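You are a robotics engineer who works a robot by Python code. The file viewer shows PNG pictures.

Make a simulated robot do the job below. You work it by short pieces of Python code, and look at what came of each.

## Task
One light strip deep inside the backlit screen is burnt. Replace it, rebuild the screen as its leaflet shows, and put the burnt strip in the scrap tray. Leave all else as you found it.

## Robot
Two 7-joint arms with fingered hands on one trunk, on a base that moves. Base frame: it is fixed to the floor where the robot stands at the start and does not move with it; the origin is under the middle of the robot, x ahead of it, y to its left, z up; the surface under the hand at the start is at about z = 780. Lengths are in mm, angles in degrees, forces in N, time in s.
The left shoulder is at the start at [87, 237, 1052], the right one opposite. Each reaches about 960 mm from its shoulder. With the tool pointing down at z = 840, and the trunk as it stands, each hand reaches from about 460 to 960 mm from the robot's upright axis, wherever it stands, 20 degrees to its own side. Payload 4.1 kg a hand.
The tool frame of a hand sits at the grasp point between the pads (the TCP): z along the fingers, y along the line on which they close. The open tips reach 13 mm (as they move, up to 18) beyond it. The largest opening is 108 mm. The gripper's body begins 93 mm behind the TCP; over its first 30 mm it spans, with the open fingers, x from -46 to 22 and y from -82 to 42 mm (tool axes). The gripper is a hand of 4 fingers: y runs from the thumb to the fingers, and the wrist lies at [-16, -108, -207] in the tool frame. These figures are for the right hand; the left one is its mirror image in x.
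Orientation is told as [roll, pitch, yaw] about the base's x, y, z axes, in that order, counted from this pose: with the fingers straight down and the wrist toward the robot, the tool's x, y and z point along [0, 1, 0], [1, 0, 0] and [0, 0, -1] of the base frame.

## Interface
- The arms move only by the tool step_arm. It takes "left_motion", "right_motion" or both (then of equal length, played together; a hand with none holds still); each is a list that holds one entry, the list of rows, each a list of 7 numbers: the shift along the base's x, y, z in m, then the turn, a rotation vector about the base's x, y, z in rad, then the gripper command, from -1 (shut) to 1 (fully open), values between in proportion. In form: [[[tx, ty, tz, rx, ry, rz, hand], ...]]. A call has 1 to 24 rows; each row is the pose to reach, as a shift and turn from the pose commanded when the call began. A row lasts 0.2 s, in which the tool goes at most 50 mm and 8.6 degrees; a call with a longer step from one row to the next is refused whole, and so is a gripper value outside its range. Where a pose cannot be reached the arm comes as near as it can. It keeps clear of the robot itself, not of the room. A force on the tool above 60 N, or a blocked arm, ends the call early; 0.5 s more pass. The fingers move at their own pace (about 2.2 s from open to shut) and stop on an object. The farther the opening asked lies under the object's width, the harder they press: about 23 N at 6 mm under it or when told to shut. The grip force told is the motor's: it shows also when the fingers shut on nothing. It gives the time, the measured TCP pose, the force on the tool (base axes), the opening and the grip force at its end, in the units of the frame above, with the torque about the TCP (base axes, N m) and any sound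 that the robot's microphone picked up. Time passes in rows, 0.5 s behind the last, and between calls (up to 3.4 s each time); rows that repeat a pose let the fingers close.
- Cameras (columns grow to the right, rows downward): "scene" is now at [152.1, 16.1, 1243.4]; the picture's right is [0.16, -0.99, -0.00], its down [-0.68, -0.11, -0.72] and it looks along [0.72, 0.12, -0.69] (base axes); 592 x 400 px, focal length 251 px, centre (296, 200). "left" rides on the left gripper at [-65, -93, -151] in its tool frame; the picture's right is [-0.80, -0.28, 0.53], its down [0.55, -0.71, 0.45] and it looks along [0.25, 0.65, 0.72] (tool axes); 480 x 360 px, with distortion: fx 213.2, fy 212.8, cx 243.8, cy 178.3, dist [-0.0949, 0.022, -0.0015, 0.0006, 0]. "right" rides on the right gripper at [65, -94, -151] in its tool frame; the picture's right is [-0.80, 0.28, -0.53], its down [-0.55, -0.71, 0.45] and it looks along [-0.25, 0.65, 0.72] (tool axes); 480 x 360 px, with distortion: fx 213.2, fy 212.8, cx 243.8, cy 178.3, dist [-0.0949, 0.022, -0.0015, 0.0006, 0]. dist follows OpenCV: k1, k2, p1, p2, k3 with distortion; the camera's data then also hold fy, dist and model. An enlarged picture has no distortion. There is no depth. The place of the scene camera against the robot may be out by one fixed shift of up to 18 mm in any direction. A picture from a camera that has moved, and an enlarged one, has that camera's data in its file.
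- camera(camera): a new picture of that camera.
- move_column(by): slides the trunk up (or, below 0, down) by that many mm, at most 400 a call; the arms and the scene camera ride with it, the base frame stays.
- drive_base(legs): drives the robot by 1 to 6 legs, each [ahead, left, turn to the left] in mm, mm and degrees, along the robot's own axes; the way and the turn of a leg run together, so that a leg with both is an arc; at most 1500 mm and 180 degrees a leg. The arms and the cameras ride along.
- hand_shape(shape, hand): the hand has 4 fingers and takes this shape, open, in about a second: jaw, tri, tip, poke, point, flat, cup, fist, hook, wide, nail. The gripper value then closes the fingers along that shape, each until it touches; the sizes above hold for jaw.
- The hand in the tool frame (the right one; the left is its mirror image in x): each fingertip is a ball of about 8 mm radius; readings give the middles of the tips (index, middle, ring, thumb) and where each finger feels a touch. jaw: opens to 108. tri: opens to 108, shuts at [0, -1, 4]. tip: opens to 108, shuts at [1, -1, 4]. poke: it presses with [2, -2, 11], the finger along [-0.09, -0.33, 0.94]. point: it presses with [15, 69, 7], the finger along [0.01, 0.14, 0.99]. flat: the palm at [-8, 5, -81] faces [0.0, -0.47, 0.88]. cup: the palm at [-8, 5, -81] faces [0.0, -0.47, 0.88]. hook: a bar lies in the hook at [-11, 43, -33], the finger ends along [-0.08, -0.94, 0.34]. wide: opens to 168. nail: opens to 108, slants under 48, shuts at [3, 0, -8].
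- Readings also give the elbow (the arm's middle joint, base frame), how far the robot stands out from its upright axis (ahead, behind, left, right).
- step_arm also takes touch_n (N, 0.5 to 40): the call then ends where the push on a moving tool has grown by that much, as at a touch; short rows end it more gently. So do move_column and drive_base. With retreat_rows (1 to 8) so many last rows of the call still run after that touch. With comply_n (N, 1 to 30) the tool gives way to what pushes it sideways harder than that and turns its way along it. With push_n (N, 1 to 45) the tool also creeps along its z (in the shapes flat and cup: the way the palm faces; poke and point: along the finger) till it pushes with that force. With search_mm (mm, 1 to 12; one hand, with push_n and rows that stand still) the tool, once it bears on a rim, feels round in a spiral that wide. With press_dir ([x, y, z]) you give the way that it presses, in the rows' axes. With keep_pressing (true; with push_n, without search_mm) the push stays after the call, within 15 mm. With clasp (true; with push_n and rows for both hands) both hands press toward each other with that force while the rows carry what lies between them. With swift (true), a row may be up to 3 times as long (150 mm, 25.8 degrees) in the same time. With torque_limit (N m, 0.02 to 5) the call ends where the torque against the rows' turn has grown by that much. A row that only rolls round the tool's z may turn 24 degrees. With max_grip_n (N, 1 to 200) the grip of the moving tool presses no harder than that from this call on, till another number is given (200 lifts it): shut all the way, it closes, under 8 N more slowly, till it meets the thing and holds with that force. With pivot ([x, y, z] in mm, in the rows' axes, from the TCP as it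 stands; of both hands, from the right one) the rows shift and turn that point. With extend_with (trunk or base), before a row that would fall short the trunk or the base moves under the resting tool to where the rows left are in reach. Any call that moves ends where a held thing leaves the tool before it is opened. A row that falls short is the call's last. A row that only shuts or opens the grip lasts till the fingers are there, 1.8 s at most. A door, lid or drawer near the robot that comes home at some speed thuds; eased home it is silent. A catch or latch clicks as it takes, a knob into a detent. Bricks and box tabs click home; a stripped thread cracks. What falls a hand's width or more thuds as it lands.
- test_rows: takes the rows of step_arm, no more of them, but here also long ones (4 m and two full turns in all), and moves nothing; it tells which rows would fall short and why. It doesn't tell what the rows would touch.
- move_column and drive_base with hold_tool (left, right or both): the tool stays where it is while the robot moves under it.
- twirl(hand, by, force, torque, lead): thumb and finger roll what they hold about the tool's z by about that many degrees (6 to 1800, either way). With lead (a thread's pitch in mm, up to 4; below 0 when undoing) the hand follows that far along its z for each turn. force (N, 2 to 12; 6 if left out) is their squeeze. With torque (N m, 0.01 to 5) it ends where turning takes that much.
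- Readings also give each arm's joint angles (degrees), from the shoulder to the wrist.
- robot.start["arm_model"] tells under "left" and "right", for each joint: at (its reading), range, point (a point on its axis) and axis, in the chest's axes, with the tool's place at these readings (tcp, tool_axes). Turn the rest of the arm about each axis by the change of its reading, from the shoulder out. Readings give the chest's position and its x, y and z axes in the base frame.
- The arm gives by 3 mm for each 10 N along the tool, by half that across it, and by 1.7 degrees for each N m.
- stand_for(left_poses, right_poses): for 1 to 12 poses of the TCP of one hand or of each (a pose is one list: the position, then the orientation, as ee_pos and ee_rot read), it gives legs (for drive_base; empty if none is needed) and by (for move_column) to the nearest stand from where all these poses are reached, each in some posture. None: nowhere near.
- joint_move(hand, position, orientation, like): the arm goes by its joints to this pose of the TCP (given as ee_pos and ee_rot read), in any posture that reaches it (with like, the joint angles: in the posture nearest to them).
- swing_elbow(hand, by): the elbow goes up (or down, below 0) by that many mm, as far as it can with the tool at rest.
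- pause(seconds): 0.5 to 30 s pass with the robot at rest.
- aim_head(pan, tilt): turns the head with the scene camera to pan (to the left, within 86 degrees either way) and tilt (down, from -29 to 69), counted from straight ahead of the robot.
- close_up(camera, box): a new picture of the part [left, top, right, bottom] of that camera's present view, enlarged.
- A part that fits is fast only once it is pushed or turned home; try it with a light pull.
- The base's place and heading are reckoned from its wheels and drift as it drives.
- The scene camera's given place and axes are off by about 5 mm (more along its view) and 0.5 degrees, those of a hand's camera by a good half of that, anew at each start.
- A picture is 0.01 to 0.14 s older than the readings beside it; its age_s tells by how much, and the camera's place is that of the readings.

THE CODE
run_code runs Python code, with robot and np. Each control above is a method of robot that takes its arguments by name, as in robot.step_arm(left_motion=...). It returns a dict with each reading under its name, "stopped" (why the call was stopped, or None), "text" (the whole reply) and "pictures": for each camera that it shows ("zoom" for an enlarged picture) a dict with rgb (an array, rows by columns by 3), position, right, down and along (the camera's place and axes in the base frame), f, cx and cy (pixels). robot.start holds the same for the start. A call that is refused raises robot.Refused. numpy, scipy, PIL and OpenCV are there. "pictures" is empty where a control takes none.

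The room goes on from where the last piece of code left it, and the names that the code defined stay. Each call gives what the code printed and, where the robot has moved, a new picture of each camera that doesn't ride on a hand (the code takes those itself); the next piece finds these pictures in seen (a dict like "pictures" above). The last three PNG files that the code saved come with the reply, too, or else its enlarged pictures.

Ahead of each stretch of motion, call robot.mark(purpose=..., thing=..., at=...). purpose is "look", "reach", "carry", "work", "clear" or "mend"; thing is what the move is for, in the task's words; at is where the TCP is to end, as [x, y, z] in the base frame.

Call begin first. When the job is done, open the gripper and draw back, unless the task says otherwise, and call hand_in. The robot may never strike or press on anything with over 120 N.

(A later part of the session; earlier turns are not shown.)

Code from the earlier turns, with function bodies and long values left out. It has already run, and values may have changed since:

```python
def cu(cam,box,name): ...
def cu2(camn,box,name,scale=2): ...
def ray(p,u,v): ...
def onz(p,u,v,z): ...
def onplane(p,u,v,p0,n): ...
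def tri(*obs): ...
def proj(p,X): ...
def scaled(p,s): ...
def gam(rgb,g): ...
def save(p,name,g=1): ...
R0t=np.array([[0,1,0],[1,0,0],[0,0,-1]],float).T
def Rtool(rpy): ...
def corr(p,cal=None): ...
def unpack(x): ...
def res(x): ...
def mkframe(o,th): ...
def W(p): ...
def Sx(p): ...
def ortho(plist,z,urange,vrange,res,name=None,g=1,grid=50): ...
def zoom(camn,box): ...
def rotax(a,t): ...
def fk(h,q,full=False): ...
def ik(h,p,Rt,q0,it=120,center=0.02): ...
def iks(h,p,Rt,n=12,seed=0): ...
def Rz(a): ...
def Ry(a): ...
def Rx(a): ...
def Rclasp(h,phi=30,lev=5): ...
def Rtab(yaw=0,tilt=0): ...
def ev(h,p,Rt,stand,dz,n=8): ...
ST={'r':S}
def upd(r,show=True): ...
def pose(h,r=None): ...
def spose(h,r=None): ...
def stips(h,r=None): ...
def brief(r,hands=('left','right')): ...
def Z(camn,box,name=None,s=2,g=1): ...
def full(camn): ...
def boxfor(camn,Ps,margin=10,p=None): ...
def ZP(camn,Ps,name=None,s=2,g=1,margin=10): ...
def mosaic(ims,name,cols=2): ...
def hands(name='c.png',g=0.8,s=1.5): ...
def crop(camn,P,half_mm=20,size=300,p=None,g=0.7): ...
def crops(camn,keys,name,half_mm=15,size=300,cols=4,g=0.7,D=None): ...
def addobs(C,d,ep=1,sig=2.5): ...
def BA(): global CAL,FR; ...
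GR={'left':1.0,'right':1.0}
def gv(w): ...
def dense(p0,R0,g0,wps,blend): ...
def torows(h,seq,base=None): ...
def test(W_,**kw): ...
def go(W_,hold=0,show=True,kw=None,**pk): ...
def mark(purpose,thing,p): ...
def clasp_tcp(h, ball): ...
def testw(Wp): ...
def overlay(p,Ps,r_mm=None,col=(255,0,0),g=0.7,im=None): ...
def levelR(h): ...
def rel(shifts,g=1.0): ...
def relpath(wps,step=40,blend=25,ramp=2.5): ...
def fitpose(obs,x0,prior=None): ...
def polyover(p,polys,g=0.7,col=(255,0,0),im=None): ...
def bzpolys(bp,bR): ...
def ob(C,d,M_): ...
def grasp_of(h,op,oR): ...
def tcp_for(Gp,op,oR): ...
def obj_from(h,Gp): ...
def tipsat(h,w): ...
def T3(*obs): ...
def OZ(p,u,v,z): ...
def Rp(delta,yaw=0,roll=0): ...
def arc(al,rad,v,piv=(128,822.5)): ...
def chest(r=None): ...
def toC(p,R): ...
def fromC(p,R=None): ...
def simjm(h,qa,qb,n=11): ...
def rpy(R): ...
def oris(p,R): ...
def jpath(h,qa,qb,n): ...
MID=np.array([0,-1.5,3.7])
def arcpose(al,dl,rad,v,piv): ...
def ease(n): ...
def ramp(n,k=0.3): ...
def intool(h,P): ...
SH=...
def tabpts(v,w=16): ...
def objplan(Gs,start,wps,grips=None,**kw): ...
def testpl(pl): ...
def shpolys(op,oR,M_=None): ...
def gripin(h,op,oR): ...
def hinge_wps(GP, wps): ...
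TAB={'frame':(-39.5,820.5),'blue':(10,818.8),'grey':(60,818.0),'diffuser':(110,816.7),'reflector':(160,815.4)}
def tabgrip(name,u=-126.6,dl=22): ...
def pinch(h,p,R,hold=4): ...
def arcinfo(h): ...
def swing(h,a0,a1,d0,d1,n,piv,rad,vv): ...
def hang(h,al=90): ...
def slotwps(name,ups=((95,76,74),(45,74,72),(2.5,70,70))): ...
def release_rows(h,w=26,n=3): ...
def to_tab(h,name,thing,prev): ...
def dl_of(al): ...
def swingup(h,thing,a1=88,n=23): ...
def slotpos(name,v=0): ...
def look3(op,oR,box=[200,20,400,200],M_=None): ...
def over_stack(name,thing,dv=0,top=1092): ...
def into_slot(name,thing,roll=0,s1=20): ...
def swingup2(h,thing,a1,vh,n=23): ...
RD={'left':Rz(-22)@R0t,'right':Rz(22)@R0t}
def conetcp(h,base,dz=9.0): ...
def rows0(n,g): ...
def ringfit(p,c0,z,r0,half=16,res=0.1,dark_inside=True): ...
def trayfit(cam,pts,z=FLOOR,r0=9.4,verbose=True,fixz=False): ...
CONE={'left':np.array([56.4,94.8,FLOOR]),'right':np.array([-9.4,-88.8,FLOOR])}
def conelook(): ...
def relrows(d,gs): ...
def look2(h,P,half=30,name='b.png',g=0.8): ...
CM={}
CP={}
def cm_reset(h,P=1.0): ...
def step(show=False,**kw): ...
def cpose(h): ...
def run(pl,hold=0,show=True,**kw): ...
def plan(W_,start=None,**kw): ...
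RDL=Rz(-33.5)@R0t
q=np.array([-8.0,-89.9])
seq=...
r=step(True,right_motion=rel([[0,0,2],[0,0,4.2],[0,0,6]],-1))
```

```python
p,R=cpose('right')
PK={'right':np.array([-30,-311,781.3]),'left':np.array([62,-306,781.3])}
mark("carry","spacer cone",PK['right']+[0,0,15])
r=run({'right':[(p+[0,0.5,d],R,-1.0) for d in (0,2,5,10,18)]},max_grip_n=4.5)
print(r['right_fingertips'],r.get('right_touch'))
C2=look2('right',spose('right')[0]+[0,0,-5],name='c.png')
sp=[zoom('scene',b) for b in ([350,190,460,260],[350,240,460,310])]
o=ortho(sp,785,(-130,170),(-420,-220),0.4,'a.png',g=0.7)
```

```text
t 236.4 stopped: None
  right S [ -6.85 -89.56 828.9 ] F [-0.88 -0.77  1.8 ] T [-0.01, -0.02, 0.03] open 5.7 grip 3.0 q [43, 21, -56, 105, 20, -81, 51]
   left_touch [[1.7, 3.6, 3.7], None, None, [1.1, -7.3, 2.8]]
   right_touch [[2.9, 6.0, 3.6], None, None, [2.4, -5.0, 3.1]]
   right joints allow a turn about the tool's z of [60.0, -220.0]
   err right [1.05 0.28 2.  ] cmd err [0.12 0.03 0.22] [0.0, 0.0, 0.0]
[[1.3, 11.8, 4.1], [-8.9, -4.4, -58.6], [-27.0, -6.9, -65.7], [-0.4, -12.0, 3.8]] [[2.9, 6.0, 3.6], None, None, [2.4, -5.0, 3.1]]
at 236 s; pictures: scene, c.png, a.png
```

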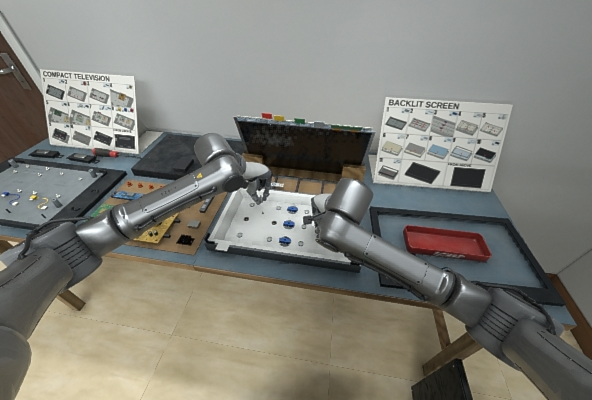

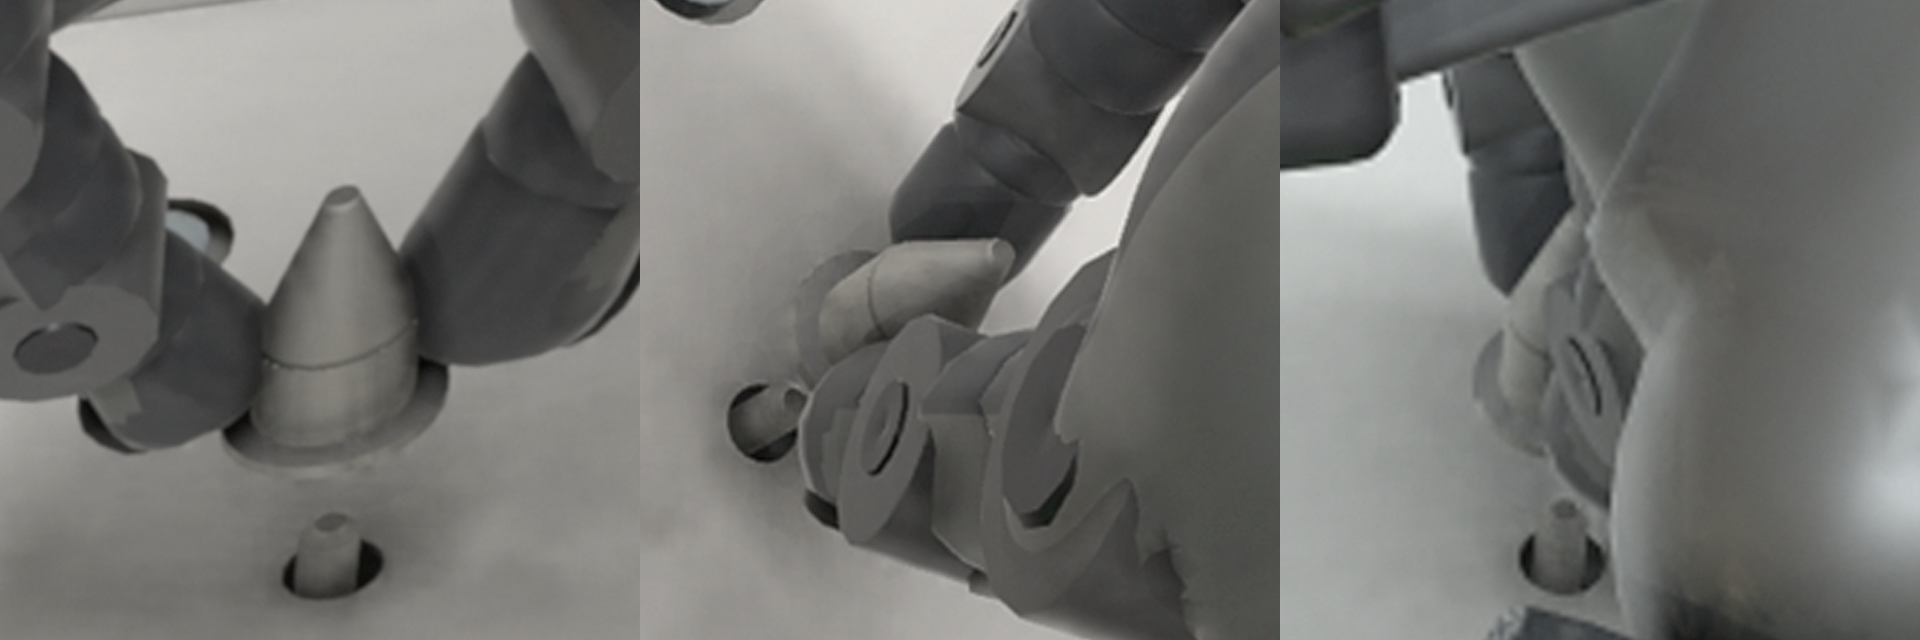

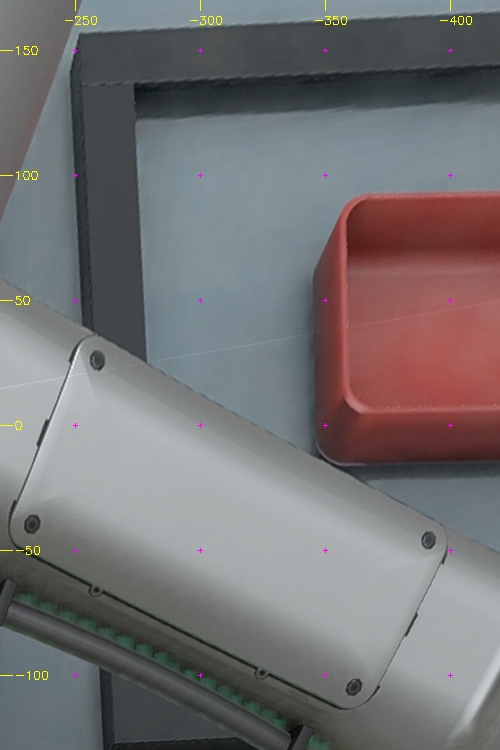

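```python
PK={'right':np.array([-32,-315,781.3]),'left':np.array([62,-309,781.3])}
RP={'right':Rz(5)@R0t,'left':Rz(-45)@R0t}
gr=PK['right']+[0,-2,19.5]
Wp={'right':[(np.array([-10,-110,855.]),RD['right'],-1.0),(gr+[0,10,55],RP['right'],-1.0),(gr,RP['right'],-1.0)],
    'left':[(np.array([60,85,856.]),RDL,-1.0),(np.array([60,-50,862.]),Rz(-40)@R0t,-1.0),(np.array([60,-75,862.]),Rz(-41)@R0t,-1.0)]}
pl=plan(Wp,step=26,blend=35,ramp=3);ok=testpl(pl)
if ok:
    r=run(pl)
    p,R=cpose('right')
    r=run({'right':[(p+[0,0,-d],R,-1.0) for d in (2,4,5.5,7)]},touch_n=1.8)
    print(r['right_fingertips'],r.get('right_touch'),r.get('left_touch'))
    C2=look2('right',spose('right')[0]+[0,0,-5],name='c.png')
```

```text
14 rows: every row is in reach
t 240.6 stopped: None
  right S [ -32.58 -316.82  801.3 ] F [ 0.54 -0.28 -0.3 ] T [-0.03, -0.01, 0.0] open 5.7 grip 3.1 q [25, 42, -44, 118, 19, -78, 54]
  left S [ 58.35 -75.37 861.8 ] F [ 0.7  -0.12  0.  ] T [0.0, 0.01, 0.03] open 6.6 grip 2.9 q [48, 29, -48, 98, 44, -70, 22]
   left_touch [[1.6, 2.7, 3.4], None, None, [1.4, -7.2, 2.8]]
   right_touch [[2.3, 6.2, 4.1], None, None, [2.2, -5.3, 3.2]]
   left joints allow a turn about the tool's z of [110.0, -90.0]
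   right joints allow a turn about the tool's z of [80.0, -240.0]
   err right [-0.58  0.18  0.5 ] cmd err [-0.34  0.11  0.3 ] [0.29, 0.13, 0.04]
   err left [-1.65 -0.37 -0.2 ] cmd err [-0.92 -0.21 -0.11] [0.11, 0.43, -0.26]
t 241.9 stopped: None
  right S [ -31.22 -316.84  794.5 ] F [1.01 0.2  0.1 ] T [0.01, -0.01, -0.01] open 5.7 grip 3.2 q [25, 42, -44, 118, 18, -78, 54]
   left_touch [[1.1, 3.8, 3.3], None, None, [2.2, -5.6, 3.2]]
   right_touch [[2.9, 5.8, 4.1], None, None, [2.0, -5.7, 2.9]]
   right joints allow a turn about the tool's z of [80.0, -240.0]
   err right [1.13 0.05 0.4 ] cmd err [0.43 0.02 0.15] [-0.1, -0.01, 0.0]
[[1.3, 12.2, 3.8], [-8.9, -4.4, -58.6], [-27.0, -6.9, -65.7], [-0.4, -12.0, 3.8]] [[2.9, 5.8, 4.1], None, None, [2.0, -5.7, 2.9]] [[1.1, 3.8, 3.3], None, None, [2.2, -5.6, 3.2]]
at 242 s; pictures: scene, c.png
```

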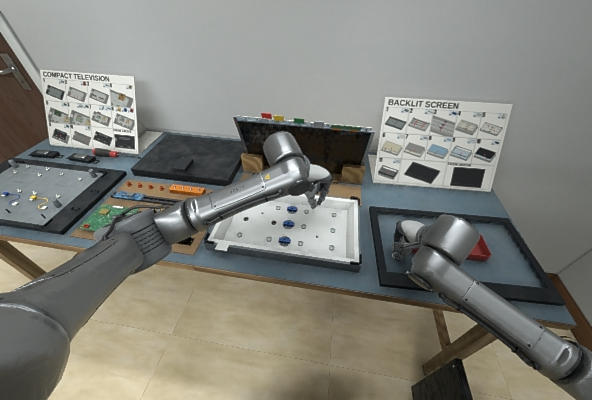

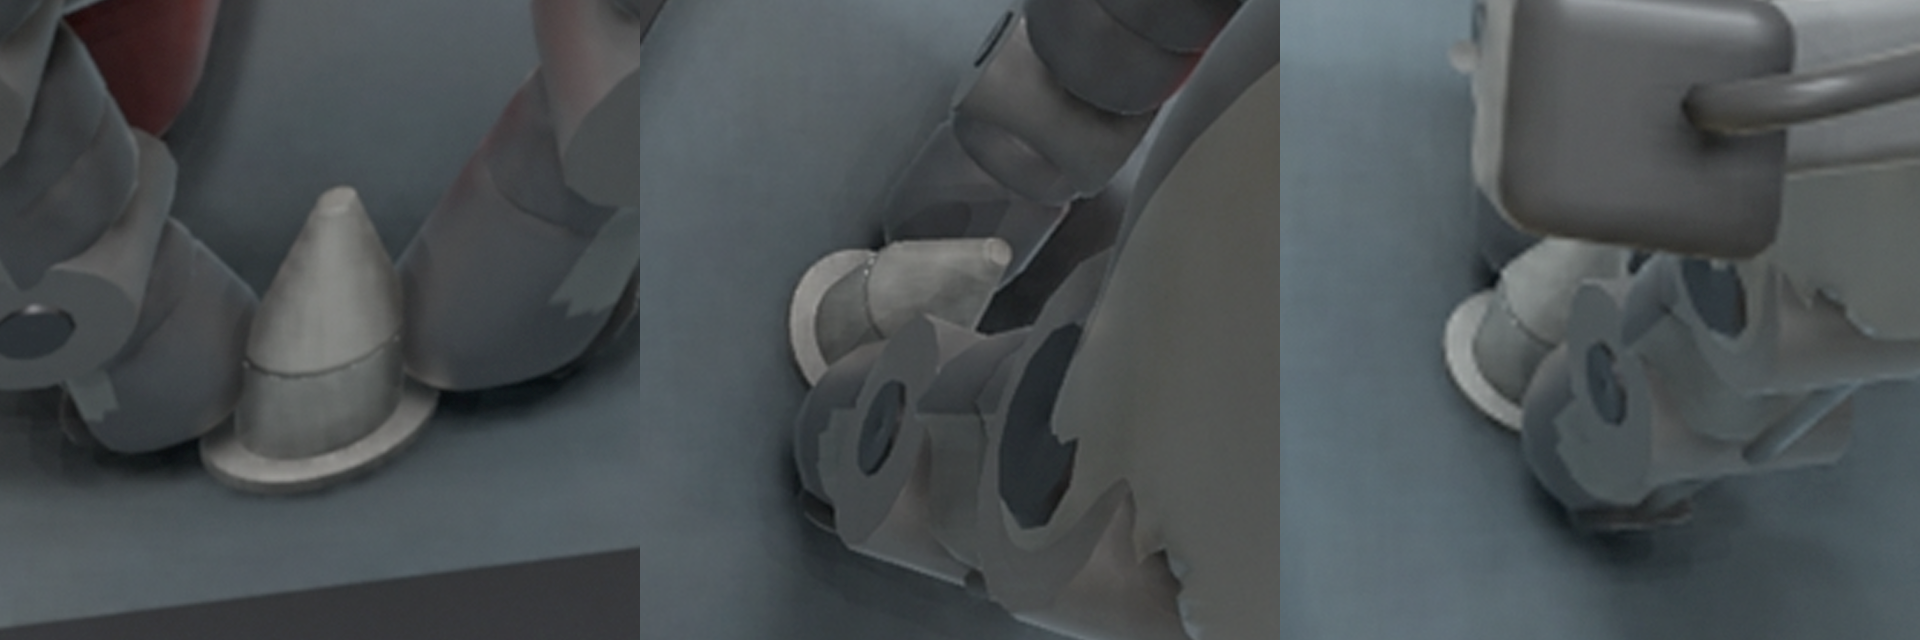

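```python
p,R=cpose('right')
mark("clear","spacer cone",[-70,-470,900])
r=run({'right':[(p,R,gv(14)),(p,R,gv(20)),(p+[0,0,3],R,gv(22)),(p+[0,0,12],R,gv(22))]},show=False)
gl=PK['left']+[0,0,18]-RP['left']@np.array([2.5,-1.2,0]);print(gl)
Wp={'right':[(p+[0,-5,60],R,gv(24)),(np.array([-70,-450,890.]),Rz(0)@R0t,gv(30)),(np.array([-75,-470,895.]),Rz(0)@R0t,gv(30))],
    'left':[(np.array([60,-100,862.]),Rz(-41)@R0t,-1.0),(gl+[0,8,60],RP['left'],-1.0),(gl,RP['left'],-1.0)]}
pl=plan(Wp,step=26,blend=35,ramp=3);ok=testpl(pl)
mark("carry","spacer cone",gl)
if ok:
    r=run(pl)
    p,R=cpose('left')
    r=run({'left':[(p+[0,0,-d],R,-1.0) for d in (2,3.5,5)]},touch_n=1.8)
    print(r['left_fingertips'],r.get('left_touch'))
    C2=look2('left',spose('left')[0]+[0,0,-5],name='c.png')
```

```text
[  61.08 -311.62  799.3 ]
15 rows: every row is in reach
t 247.9 stopped: stopped in row 15 (left hand): the held thing left the tool; the commanded pose is now the measured one
  right S [ -73.23 -466.47  892.6 ] F [0.98 0.1  0.8 ] T [0.0, 0.0, -0.02] open 26.5 grip 0.0 q [15, 62, -24, 131, 36, -78, 52]
  left S [  62.14 -311.09  809.7 ] F [-0.13  0.25  0.6 ] T [-0.02, 0.04, 0.02] open 0.1 grip 4.4 q [60, 0, -58, 65, 36, -59, 26]
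   left joints allow a turn about the tool's z of [50.0, -60.0]
   right joints allow a turn about the tool's z of [50.0, -230.0]
   stopped in row 15 (left hand) the held thing left the tool; the commanded pose is now the measured one
   err right [ 1.77  3.53 -2.4 ] cmd err [ 1.77  3.53 -2.4 ] [0.0, -0.1, 0.14]
   err left [ 1.06  0.52 10.4 ] cmd err [ 1.06  0.52 10.4 ] [0.42, -0.14, 0.34]
t 249.0 stopped: None
  left S [  60.91 -311.33  804.6 ] F [-0.99  0.53  0.  ] T [0.01, 0.02, -0.02] open 0.1 grip 4.9 q [59, 0, -58, 65, 36, -59, 26]
   left joints allow a turn about the tool's z of [40.0, -60.0]
   err left [-1.23 -0.23 -0.1 ] cmd err [-0.3  -0.06 -0.02] [0.0, 0.0, 0.0]
[[-2.3, 4.9, 5.0], [8.5, -4.3, -53.9], [26.9, -7.4, -62.8], [-0.4, -6.7, 3.2]] None
at 249 s; pictures: scene, c.png
```

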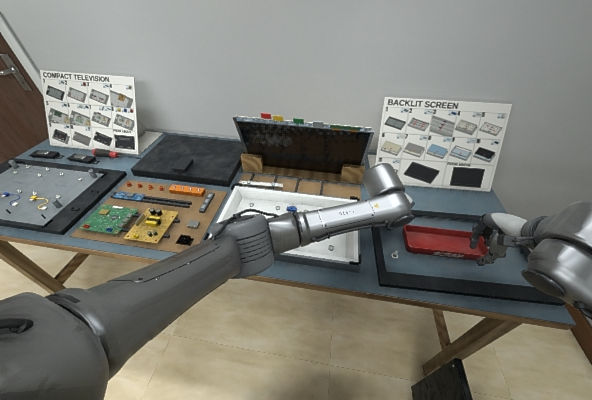

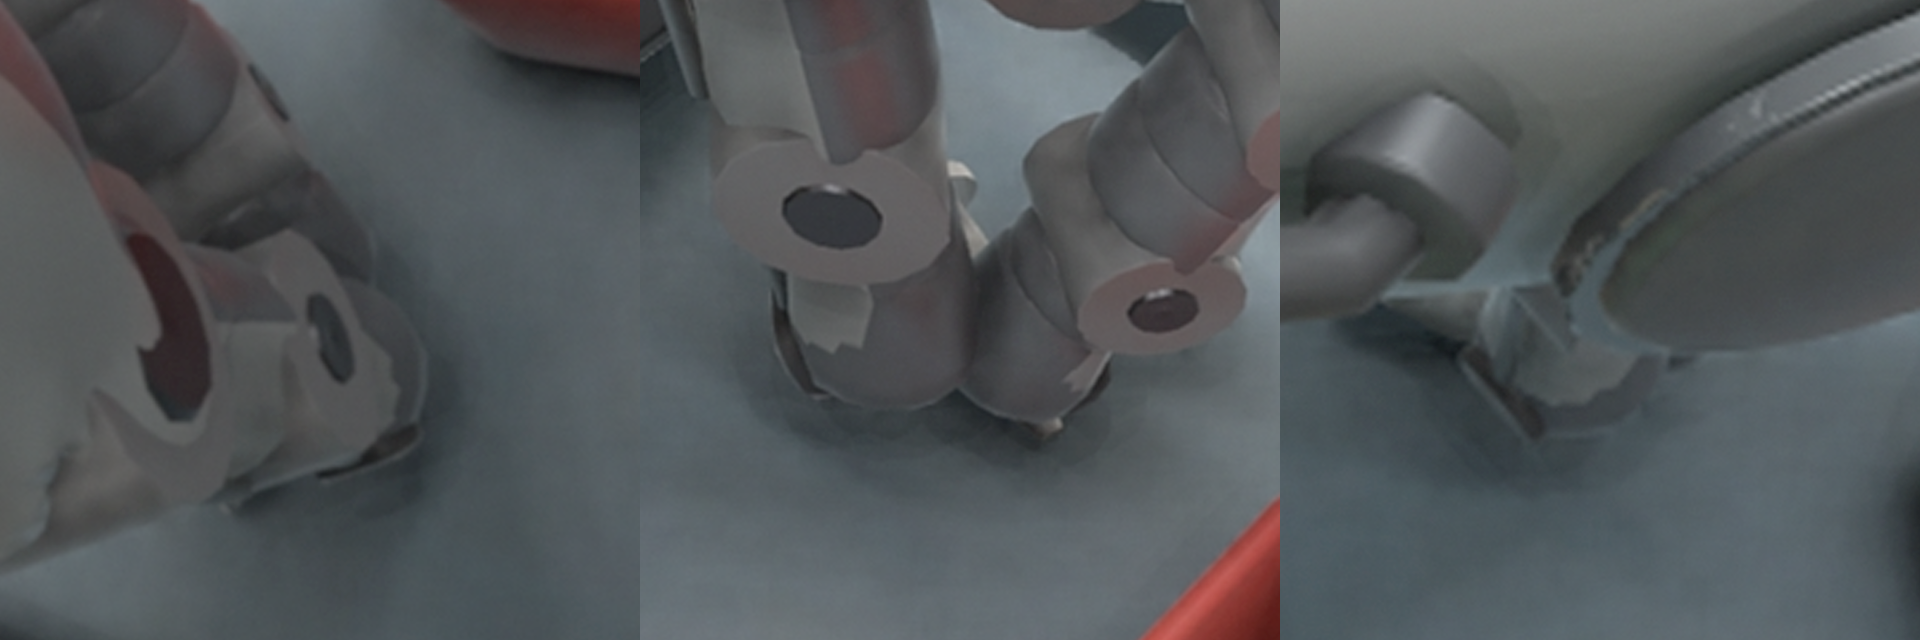

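```python
p,R=cpose('left')
mark("clear","spacer cone",[20,-180,880])
r=go({'left':[(p+[0,0,55],R,gv(10)),(np.array([20,-170,880.]),Rz(-35)@Rp(80),gv(50))]},step=35,blend=30,ramp=2.5)
ims=[];C={}
for cam in ('left','right','scene'):
    o=crop(cam,np.array([40,-305,785.]),90,640);ims.append(gam(o['rgb'],0.7));C[cam]=o
mosaic(ims,'b.png',3)
```

```text
t 251.5 stopped: None
  left S [  19.72 -168.2   879.6 ] F [-0.69 -0.2   0.4 ] T [0.01, -0.01, 0.02] open 15.7 grip 0.0 q [44, 20, -51, 105, 22, -71, 38]
   left joints allow a turn about the tool's z of [210.0, -90.0]
   err left [-0.28  1.8  -0.4 ] cmd err [-0.14  0.87 -0.19] [-0.22, 0.03, 0.11]
at 252 s; pictures: scene, b.png
```

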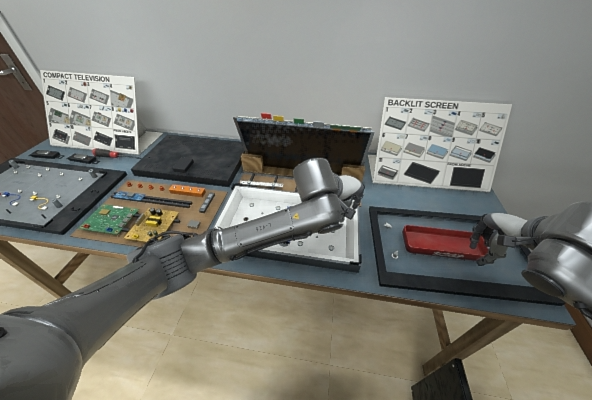

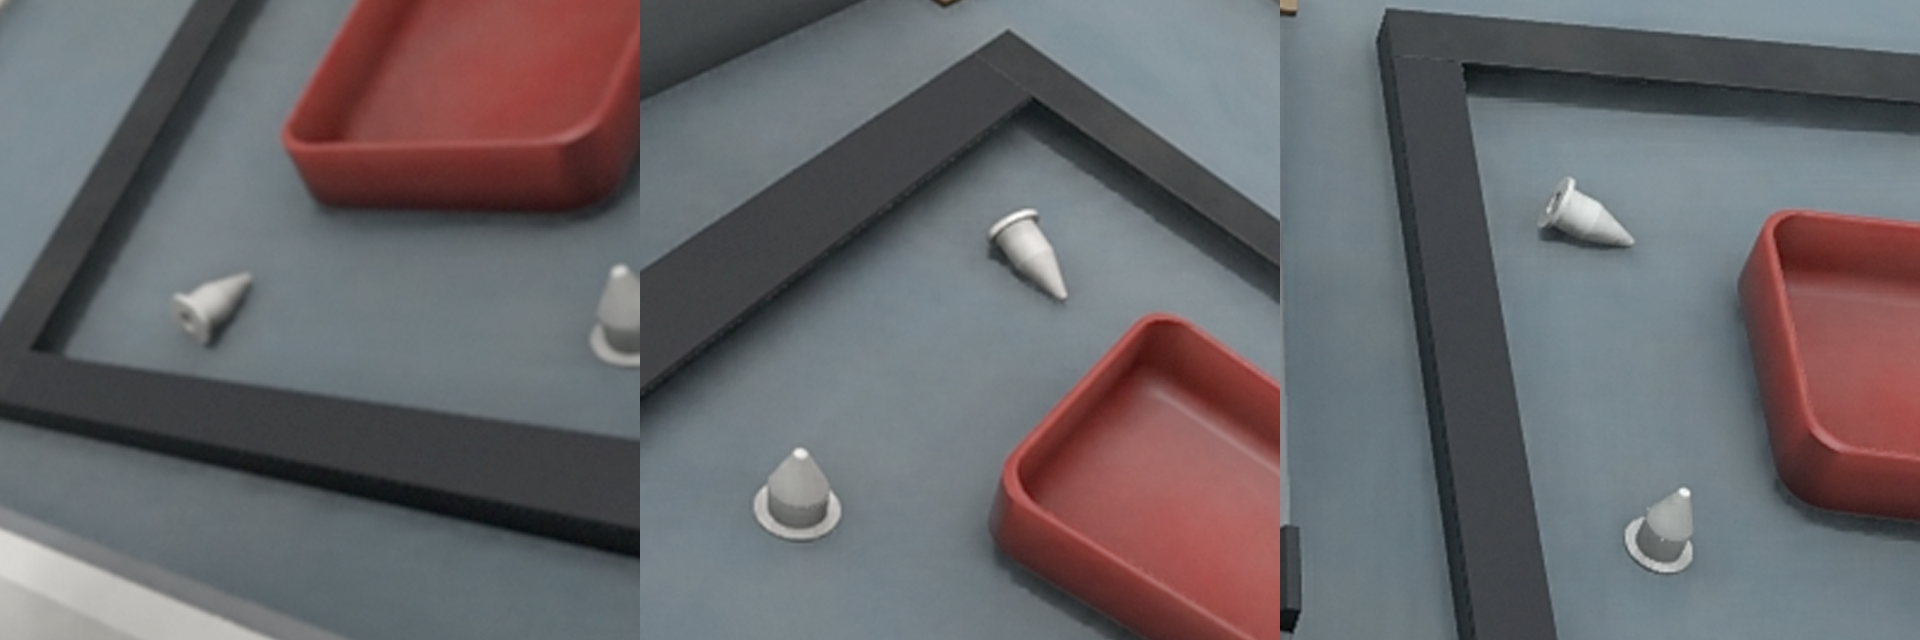

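```python
TS=np.array([15.0,2.5,0]);HU=143.4
def tabgrip(name,u=-126.6,dl=22):
    v,z=TAB[name];return np.array([u,v,z+2.3])+TS,Rp(dl)
def arcinfo(h):
    p_,R_=spose(h);m=p_+R_@MID;return (HU,m[2]),HU-m[0],m[1]
gp,gR=tabgrip('reflector');print(gp)
mark("reach","reflector",gp)
for h in('left','right'):
    r=robot.hand_shape(shape='tri',hand=h);upd(r,False);GR[h]=1.0
Wp={'left':[(np.array([-80,40,900.]),Rz(-12)@Rp(50),gv(50)),(gp+[-40,-8,55],Rp(25),gv(22)),(gp+[-34,0,0],gR,gv(20)),(gp+[-8,0,0],gR,gv(20))]}
pl=plan(Wp,blend=[60,25,15],ramp=3,step=36);ok=testpl(pl)
if ok:
    r=run(pl,hold=1,max_grip_n=200);print(stips('left'))
    t=stips('left');a_=ZP('left',[t[0],t[3]],None,2.2,margin=60);b_=ZP('scene',[t[0],t[3],[-97,200,815],[-97,120,815]],None,1.6,margin=10)
    tab=[[[-97.3,146.3,815.4],[-118.3,146.3,815.4],[-118.3,178.3,815.4],[-97.3,178.3,815.4]]]
    mosaic([polyover(a_,tab,im=overlay(a_,t[[0,1,3]],8)),polyover(b_,tab,im=overlay(b_,t[[0,1,3]],8))],'a.png')
```

```text
[-111.6  162.5  817.7]
16 rows: every row is in reach
t 258.2 stopped: None
  left S [-120.19  162.23  820.6 ] F [-0.01  0.95  0.3 ] T [0.01, 0.02, 0.01] open 19.7 grip 0.1 q [-15, 36, -24, 102, -116, -39, 143]
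   left joints allow a turn about the tool's z of [280.0, -90.0]
   err left [-0.59 -0.27  2.9 ] cmd err [-0.53 -0.24  2.58] [-0.11, 0.1, -0.14]
[[-110.18  152.33  835.76]
 [-110.18  171.03  834.55]
 [-177.99  189.6   835.41]
 [-124.01  162.6   803.48]]
at 258 s; pictures: scene
```

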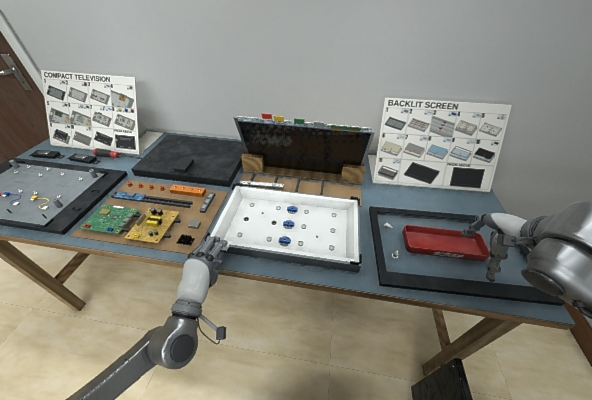

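```python
t=stips('left');a_=ZP('left',[t[0],t[3]],None,1.6,margin=60);b_=ZP('scene',[t[0],t[3],[-97,200,815],[-97,120,815]],None,1.6,margin=10)
mosaic([polyover(a_,tab,im=overlay(a_,t[[0,1,3]],8)),polyover(b_,tab,im=overlay(b_,t[[0,1,3]],8))],'b.png')
print(ST['r']['chest position'],CM,CP)
```

```text
[60.2, -207.4, 1192.8] {'left': array([-120.13,  162.26,  820.28]), 'right': array([ -73.23, -466.47,  892.6 ])} {'left': np.float64(0.8900897164226372), 'right': 0.3}
at 258 s; pictures: b.png
```

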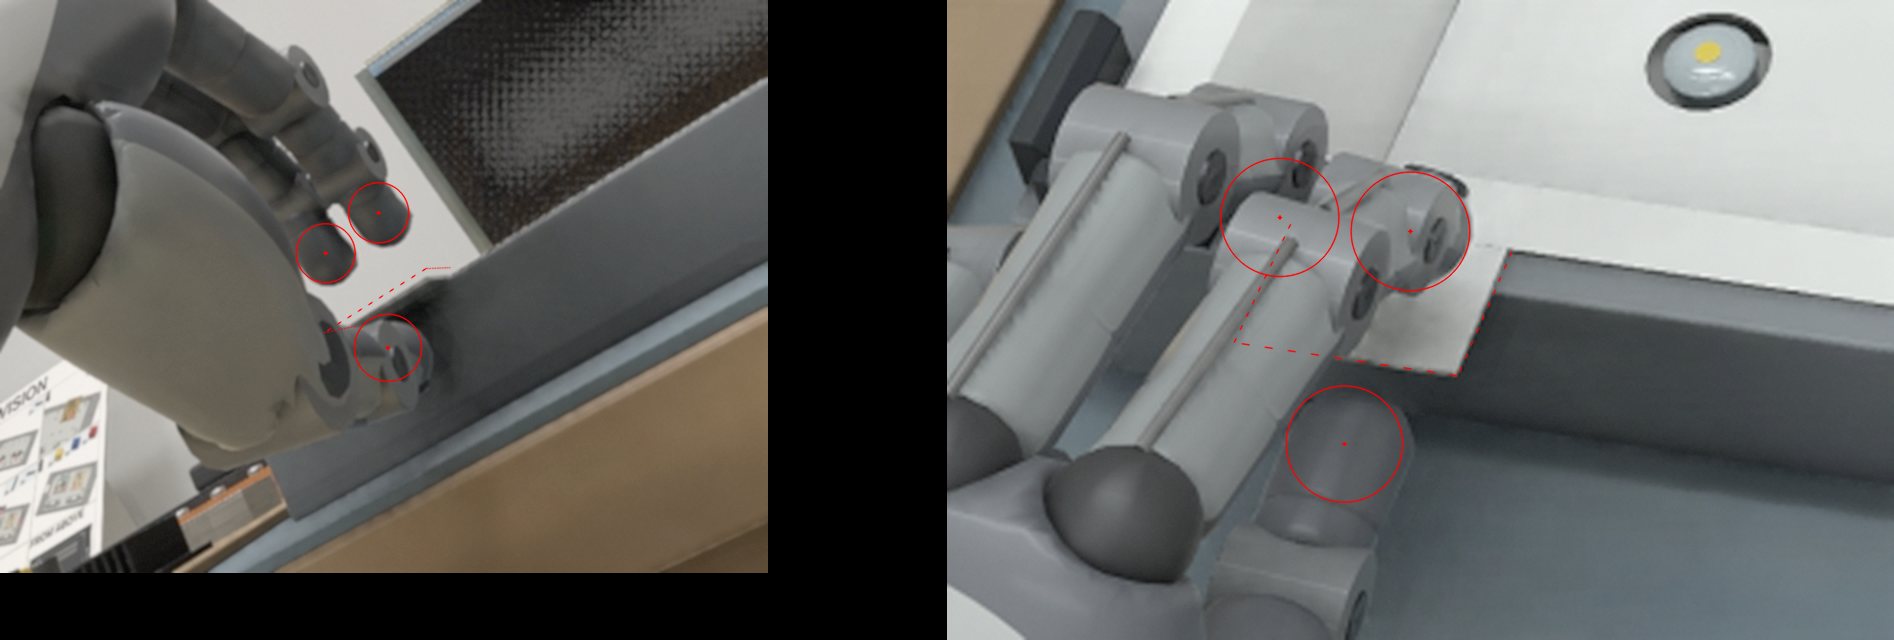

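```python
r=run({'left':[(gp+[-4,0,0.3],gR,gv(20)),(gp+[0,0,-0.3],gR,gv(18)),(gp+[0,0,-0.3],gR,-1.0)]},hold=3)
t=stips('left');print(t[[0,1,3]],r['left_fingertips'],r.get('left_touch'))
a_=ZP('left',[t[0],t[3]],None,1.6,margin=60);b_=ZP('scene',[t[0],t[3],[-97,200,815],[-97,120,815]],None,1.6,margin=10)
mosaic([polyover(a_,tab,im=overlay(a_,t[[0,1,3]],8)),polyover(b_,tab,im=overlay(b_,t[[0,1,3]],8))],'b.png')
```

```text
t 261.1 stopped: None
  left S [-113.06  160.56  816.9 ] F [-0.09 -0.29  1.2 ] T [0.06, -0.26, -0.01] open 0.0 grip 22.7 q [-14, 36, -25, 101, -117, -40, 144]
   left_mean force [0.05, -0.02, 2.06]
   left_touch [[-9.5, 0.2, 6.0], [7.8, 2.2, 10.0], None, [-1.9, -3.2, -1.6]]
   right_mean force [-0.19, 0.09, -0.05]
   left joints allow a turn about the tool's z of [290.0, -90.0]
   err left [-1.46 -1.94 -0.5 ] cmd err [-0.7  -0.92 -0.24] [0.18, -0.6, 0.31]
[[-107.34  152.08  820.13]
 [-106.9   171.69  819.65]
 [-113.4   159.49  808.33]] [[-8.5, 5.1, 4.1], [11.1, 4.8, 4.8], [26.4, -4.6, -70.5], [-1.1, -8.1, 2.8]] [[-9.5, 0.2, 6.0], [7.8, 2.2, 10.0], None, [-1.9, -3.2, -1.6]]
at 261 s; pictures: scene, b.png
```

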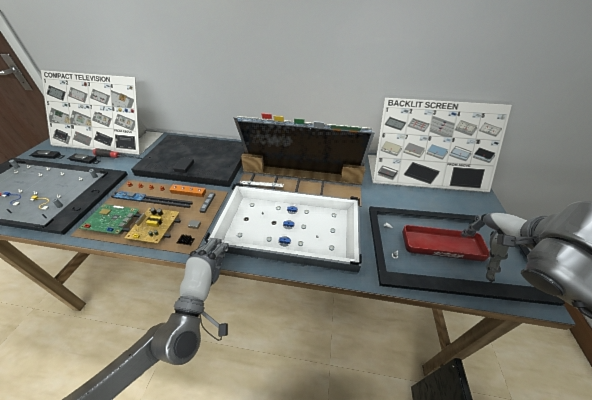

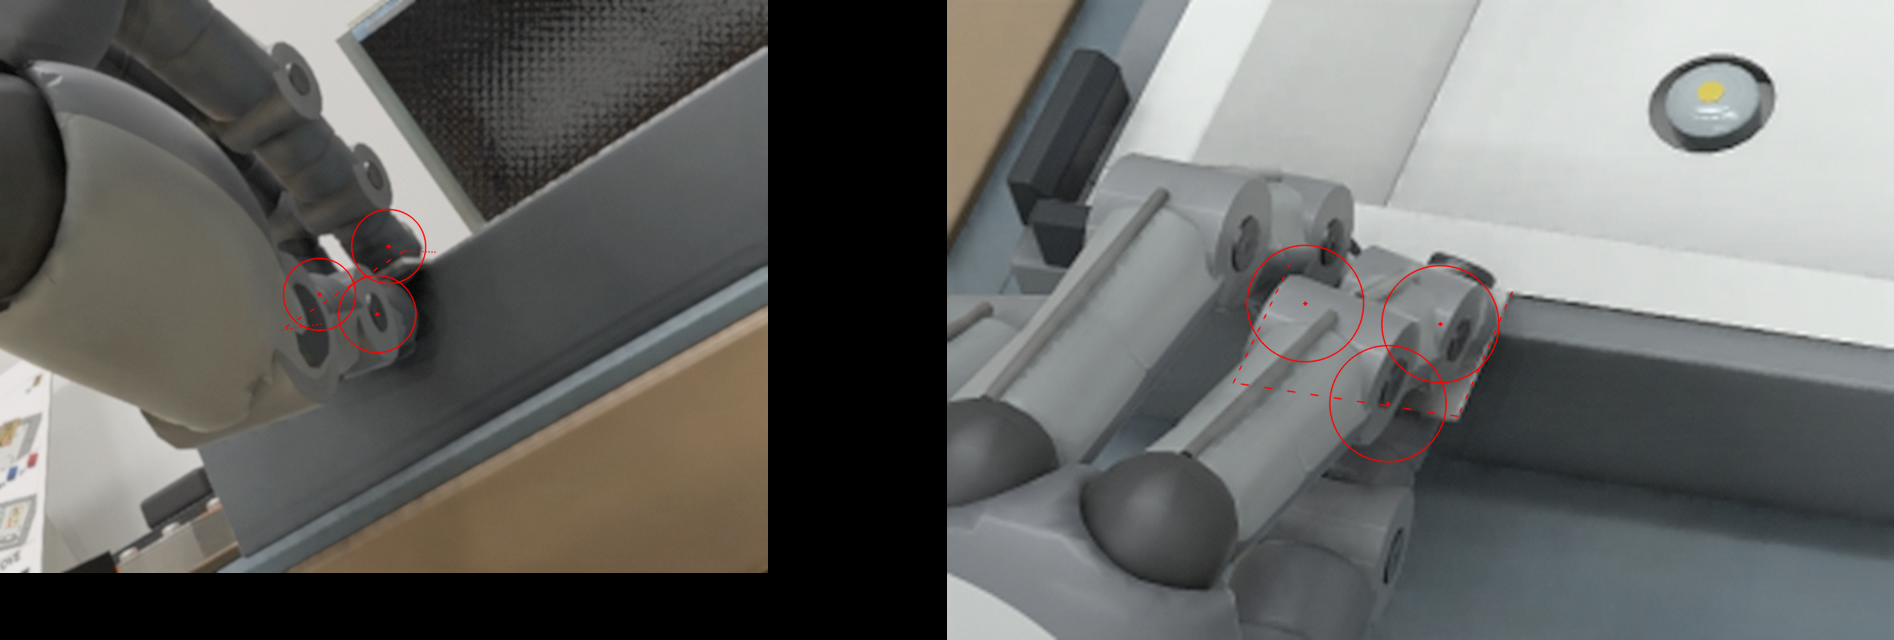

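```python
m=CM['left']+spose('left')[1]@MID;piv=(HU,815.0);rad=HU-m[0];vv=m[1];print(m,rad)
seq=[(*arcpose(al,22,rad,vv,piv),-1.0) for al in (0.4,1.2,2.3,3.5,4.7,5.9,7.1,8.3,9.5,10.7,11.9,13,14)]
mark("work","reflector",seq[-1][0])
r=run({'left':seq},touch_n=4);print(r['left_fingertips'])
a_=Z('scene',[200,170,380,285],'a.png',s=2.6,g=0.9)
```

```text
[-109.4   161.6   814.42] 252.79828316984202
t 262.9 stopped: stopped in row 6 (left hand): the force on the tool changed by as much as was asked; the commanded pose now lies on the row's line, as far along as the tool got
  left S [-109.66  162.3   835.6 ] F [ 1.64  0.52 -0.7 ] T [0.0, -0.15, 0.03] open 0.0 grip 22.8 q [-14, 36, -23, 104, -114, -38, 140]
   left_touch [[-8.7, -1.5, 4.4], [5.4, 1.0, 9.1], None, [-1.4, -4.1, -1.3]]
   left joints allow a turn about the tool's z of [290.0, -80.0]
   stopped in row 6 (left hand) the force on the tool changed by as much as was asked; the commanded pose now lies on the row's line, as far along as the tool got
   err left [ -4.9    0.7  -43.33] cmd err [ -4.9    0.7  -43.33] [0.04, 0.0, 0.13]
[[-9.1, 3.8, 3.9], [9.4, 4.9, 4.3], [27.1, -5.0, -71.3], [-1.1, -8.1, 2.8]]
at 263 s; pictures: scene, a.png
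```

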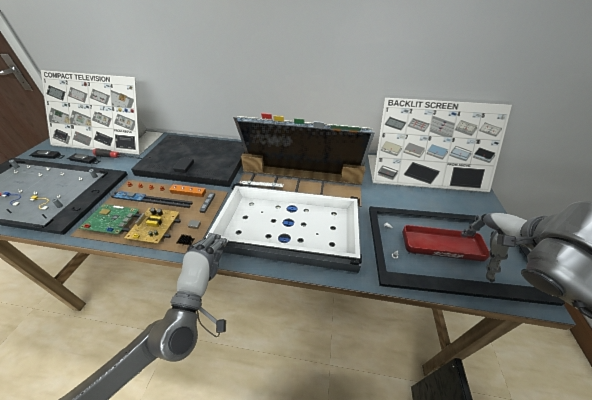

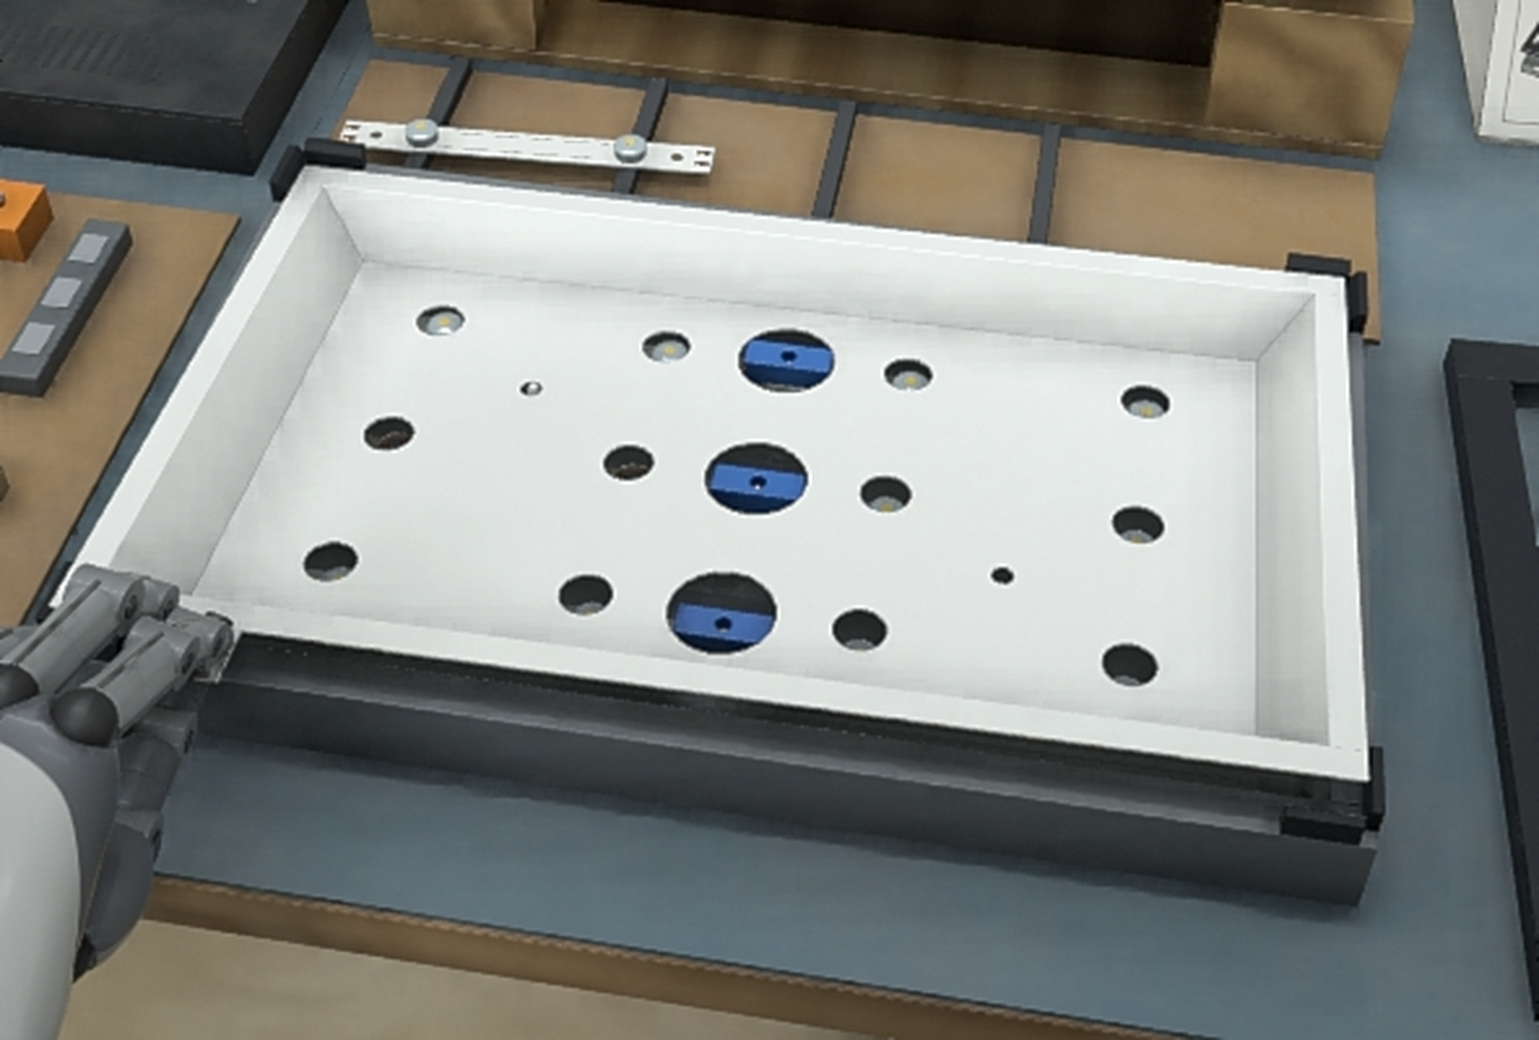

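```python
seq=[(*arcpose(al,22,rad-0.5,vv,piv),-1.0) for al in (5.2,6.2,7.3,8.4,9.5,10.7,11.9,13,14)]
r=run({'left':seq},touch_n=4);print(r['left_fingertips'])
a_=Z('scene',[200,170,380,285],'a.png',s=2.6,g=0.9)
```

```text
t 265.2 stopped: None
  left S [-105.32  161.11  879.7 ] F [-0.57 -0.13 -0.1 ] T [0.01, -0.06, 0.0] open 0.0 grip 22.8 q [-15, 35, -20, 111, -107, -31, 132]
   left_touch [[-8.5, -1.2, 4.1], [9.2, -0.3, 5.4], None, [-1.1, -1.9, 2.3]]
   left joints allow a turn about the tool's z of [290.0, -70.0]
   err left [-1.04 -0.49  0.89] cmd err [-0.53 -0.25  0.45] [0.04, 0.5, -0.37]
[[-9.1, 3.8, 3.9], [8.7, 4.1, 4.6], [27.1, -5.0, -71.3], [-1.2, -8.4, 2.1]]
at 265 s; pictures: scene, a.png
```

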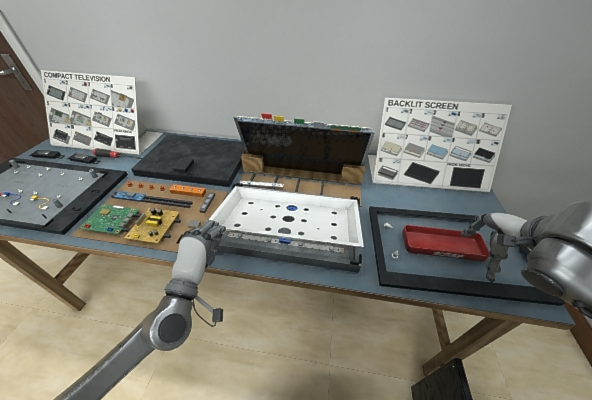

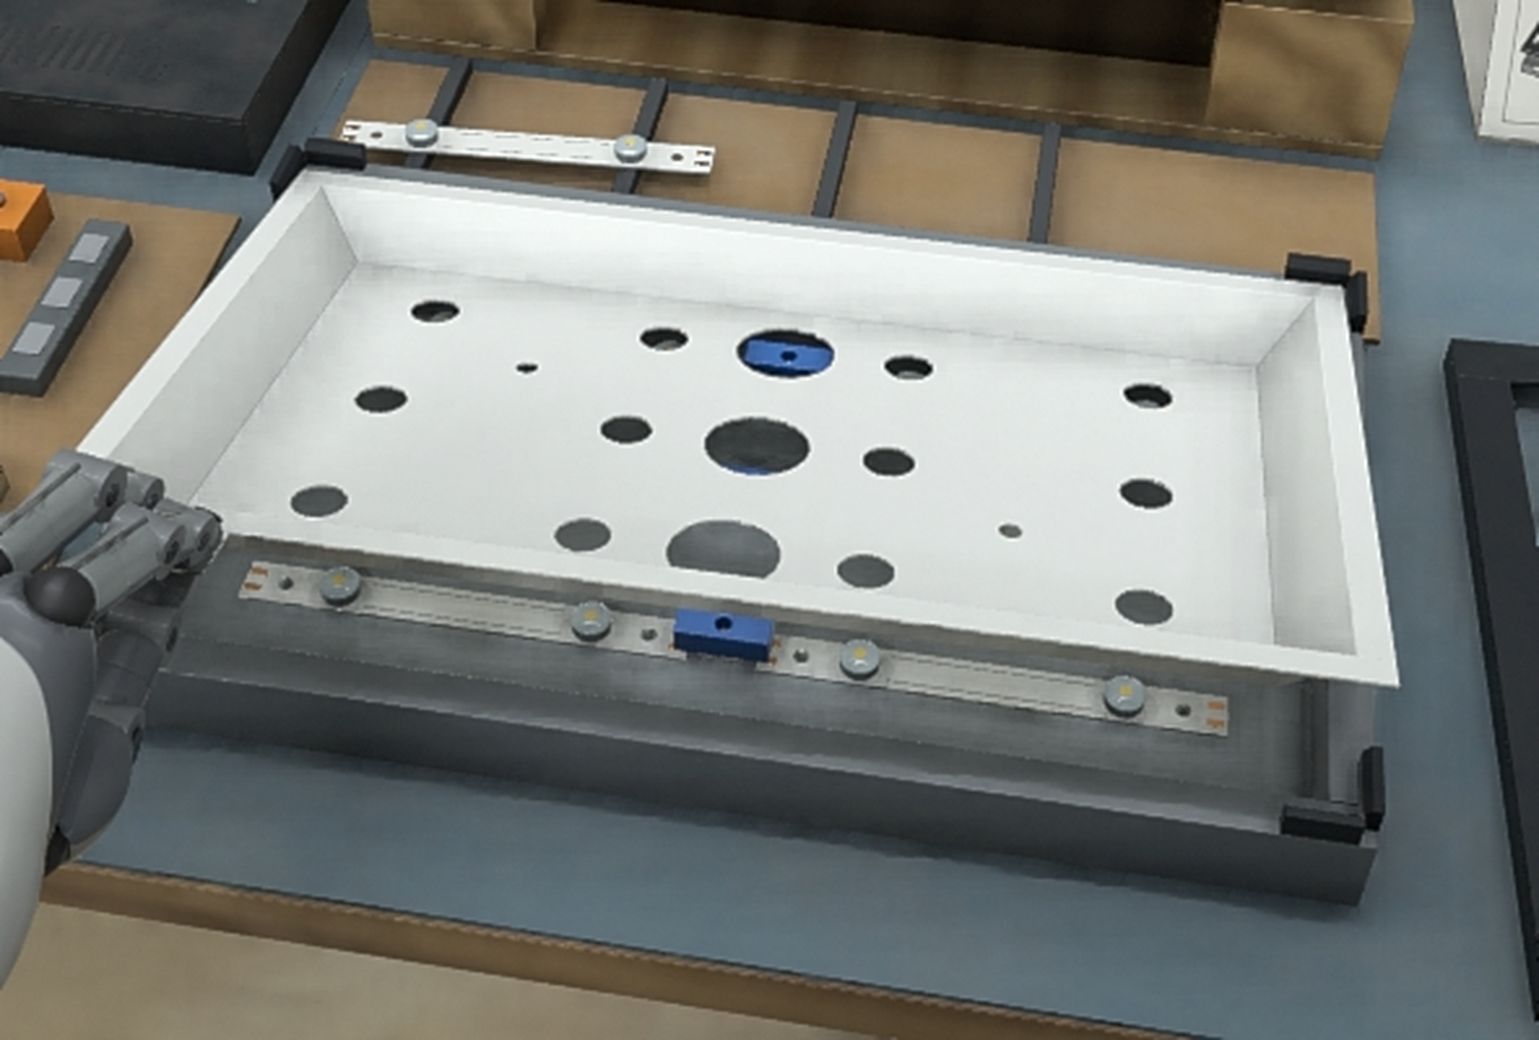

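```python
obs=[(SH['BL'],a_,302,170),(SH['BR'],a_,1343,287),(SH['TR'],a_,1399,686)]
for (u,v),px in (((73,137),(435,311)),((8,137),(381,399)),((-57,137),(319,501)),((73,-137),(1147,396)),((8,-137),(1146,493)),((-57,-137),(1144,607)),((-57,47),(582,534)),((8,-47),(889,461))):
    obs.append((np.array([u-128.25,v,-26.0]),a_,*px))
op,oR=fitpose(obs,[143,2.5,815.4,0,14,0])
for k in SH: print(k,op+oR@SH[k])
ims=[gam(crop('scene',P,30,640)['rgb'],0.7) for P in ([140,200,815],[140,-195,815],[-90,-195,815])];mosaic(ims,'b.png',3)
```

```text
fit [143.37, 4.7, 816.24, -0.04, 14.32, 0.56] res [1.7, -1.6, -1.5, -0.6, -0.4, -2.1, -0.6, -0.3, -0.5, -0.0, -1.0, 0.1, 1.3, 0.2, 0.5, 1.0, 0.4, 0.9, 0.5, 1.3, -0.2, 1.1]
TL [-91.67 209.89 875.85]
TR [ -87.63 -205.09  875.61]
BL [141.35 212.19 816.36]
BR [ 145.39 -202.79  816.12]
at 265 s; pictures: b.png
```

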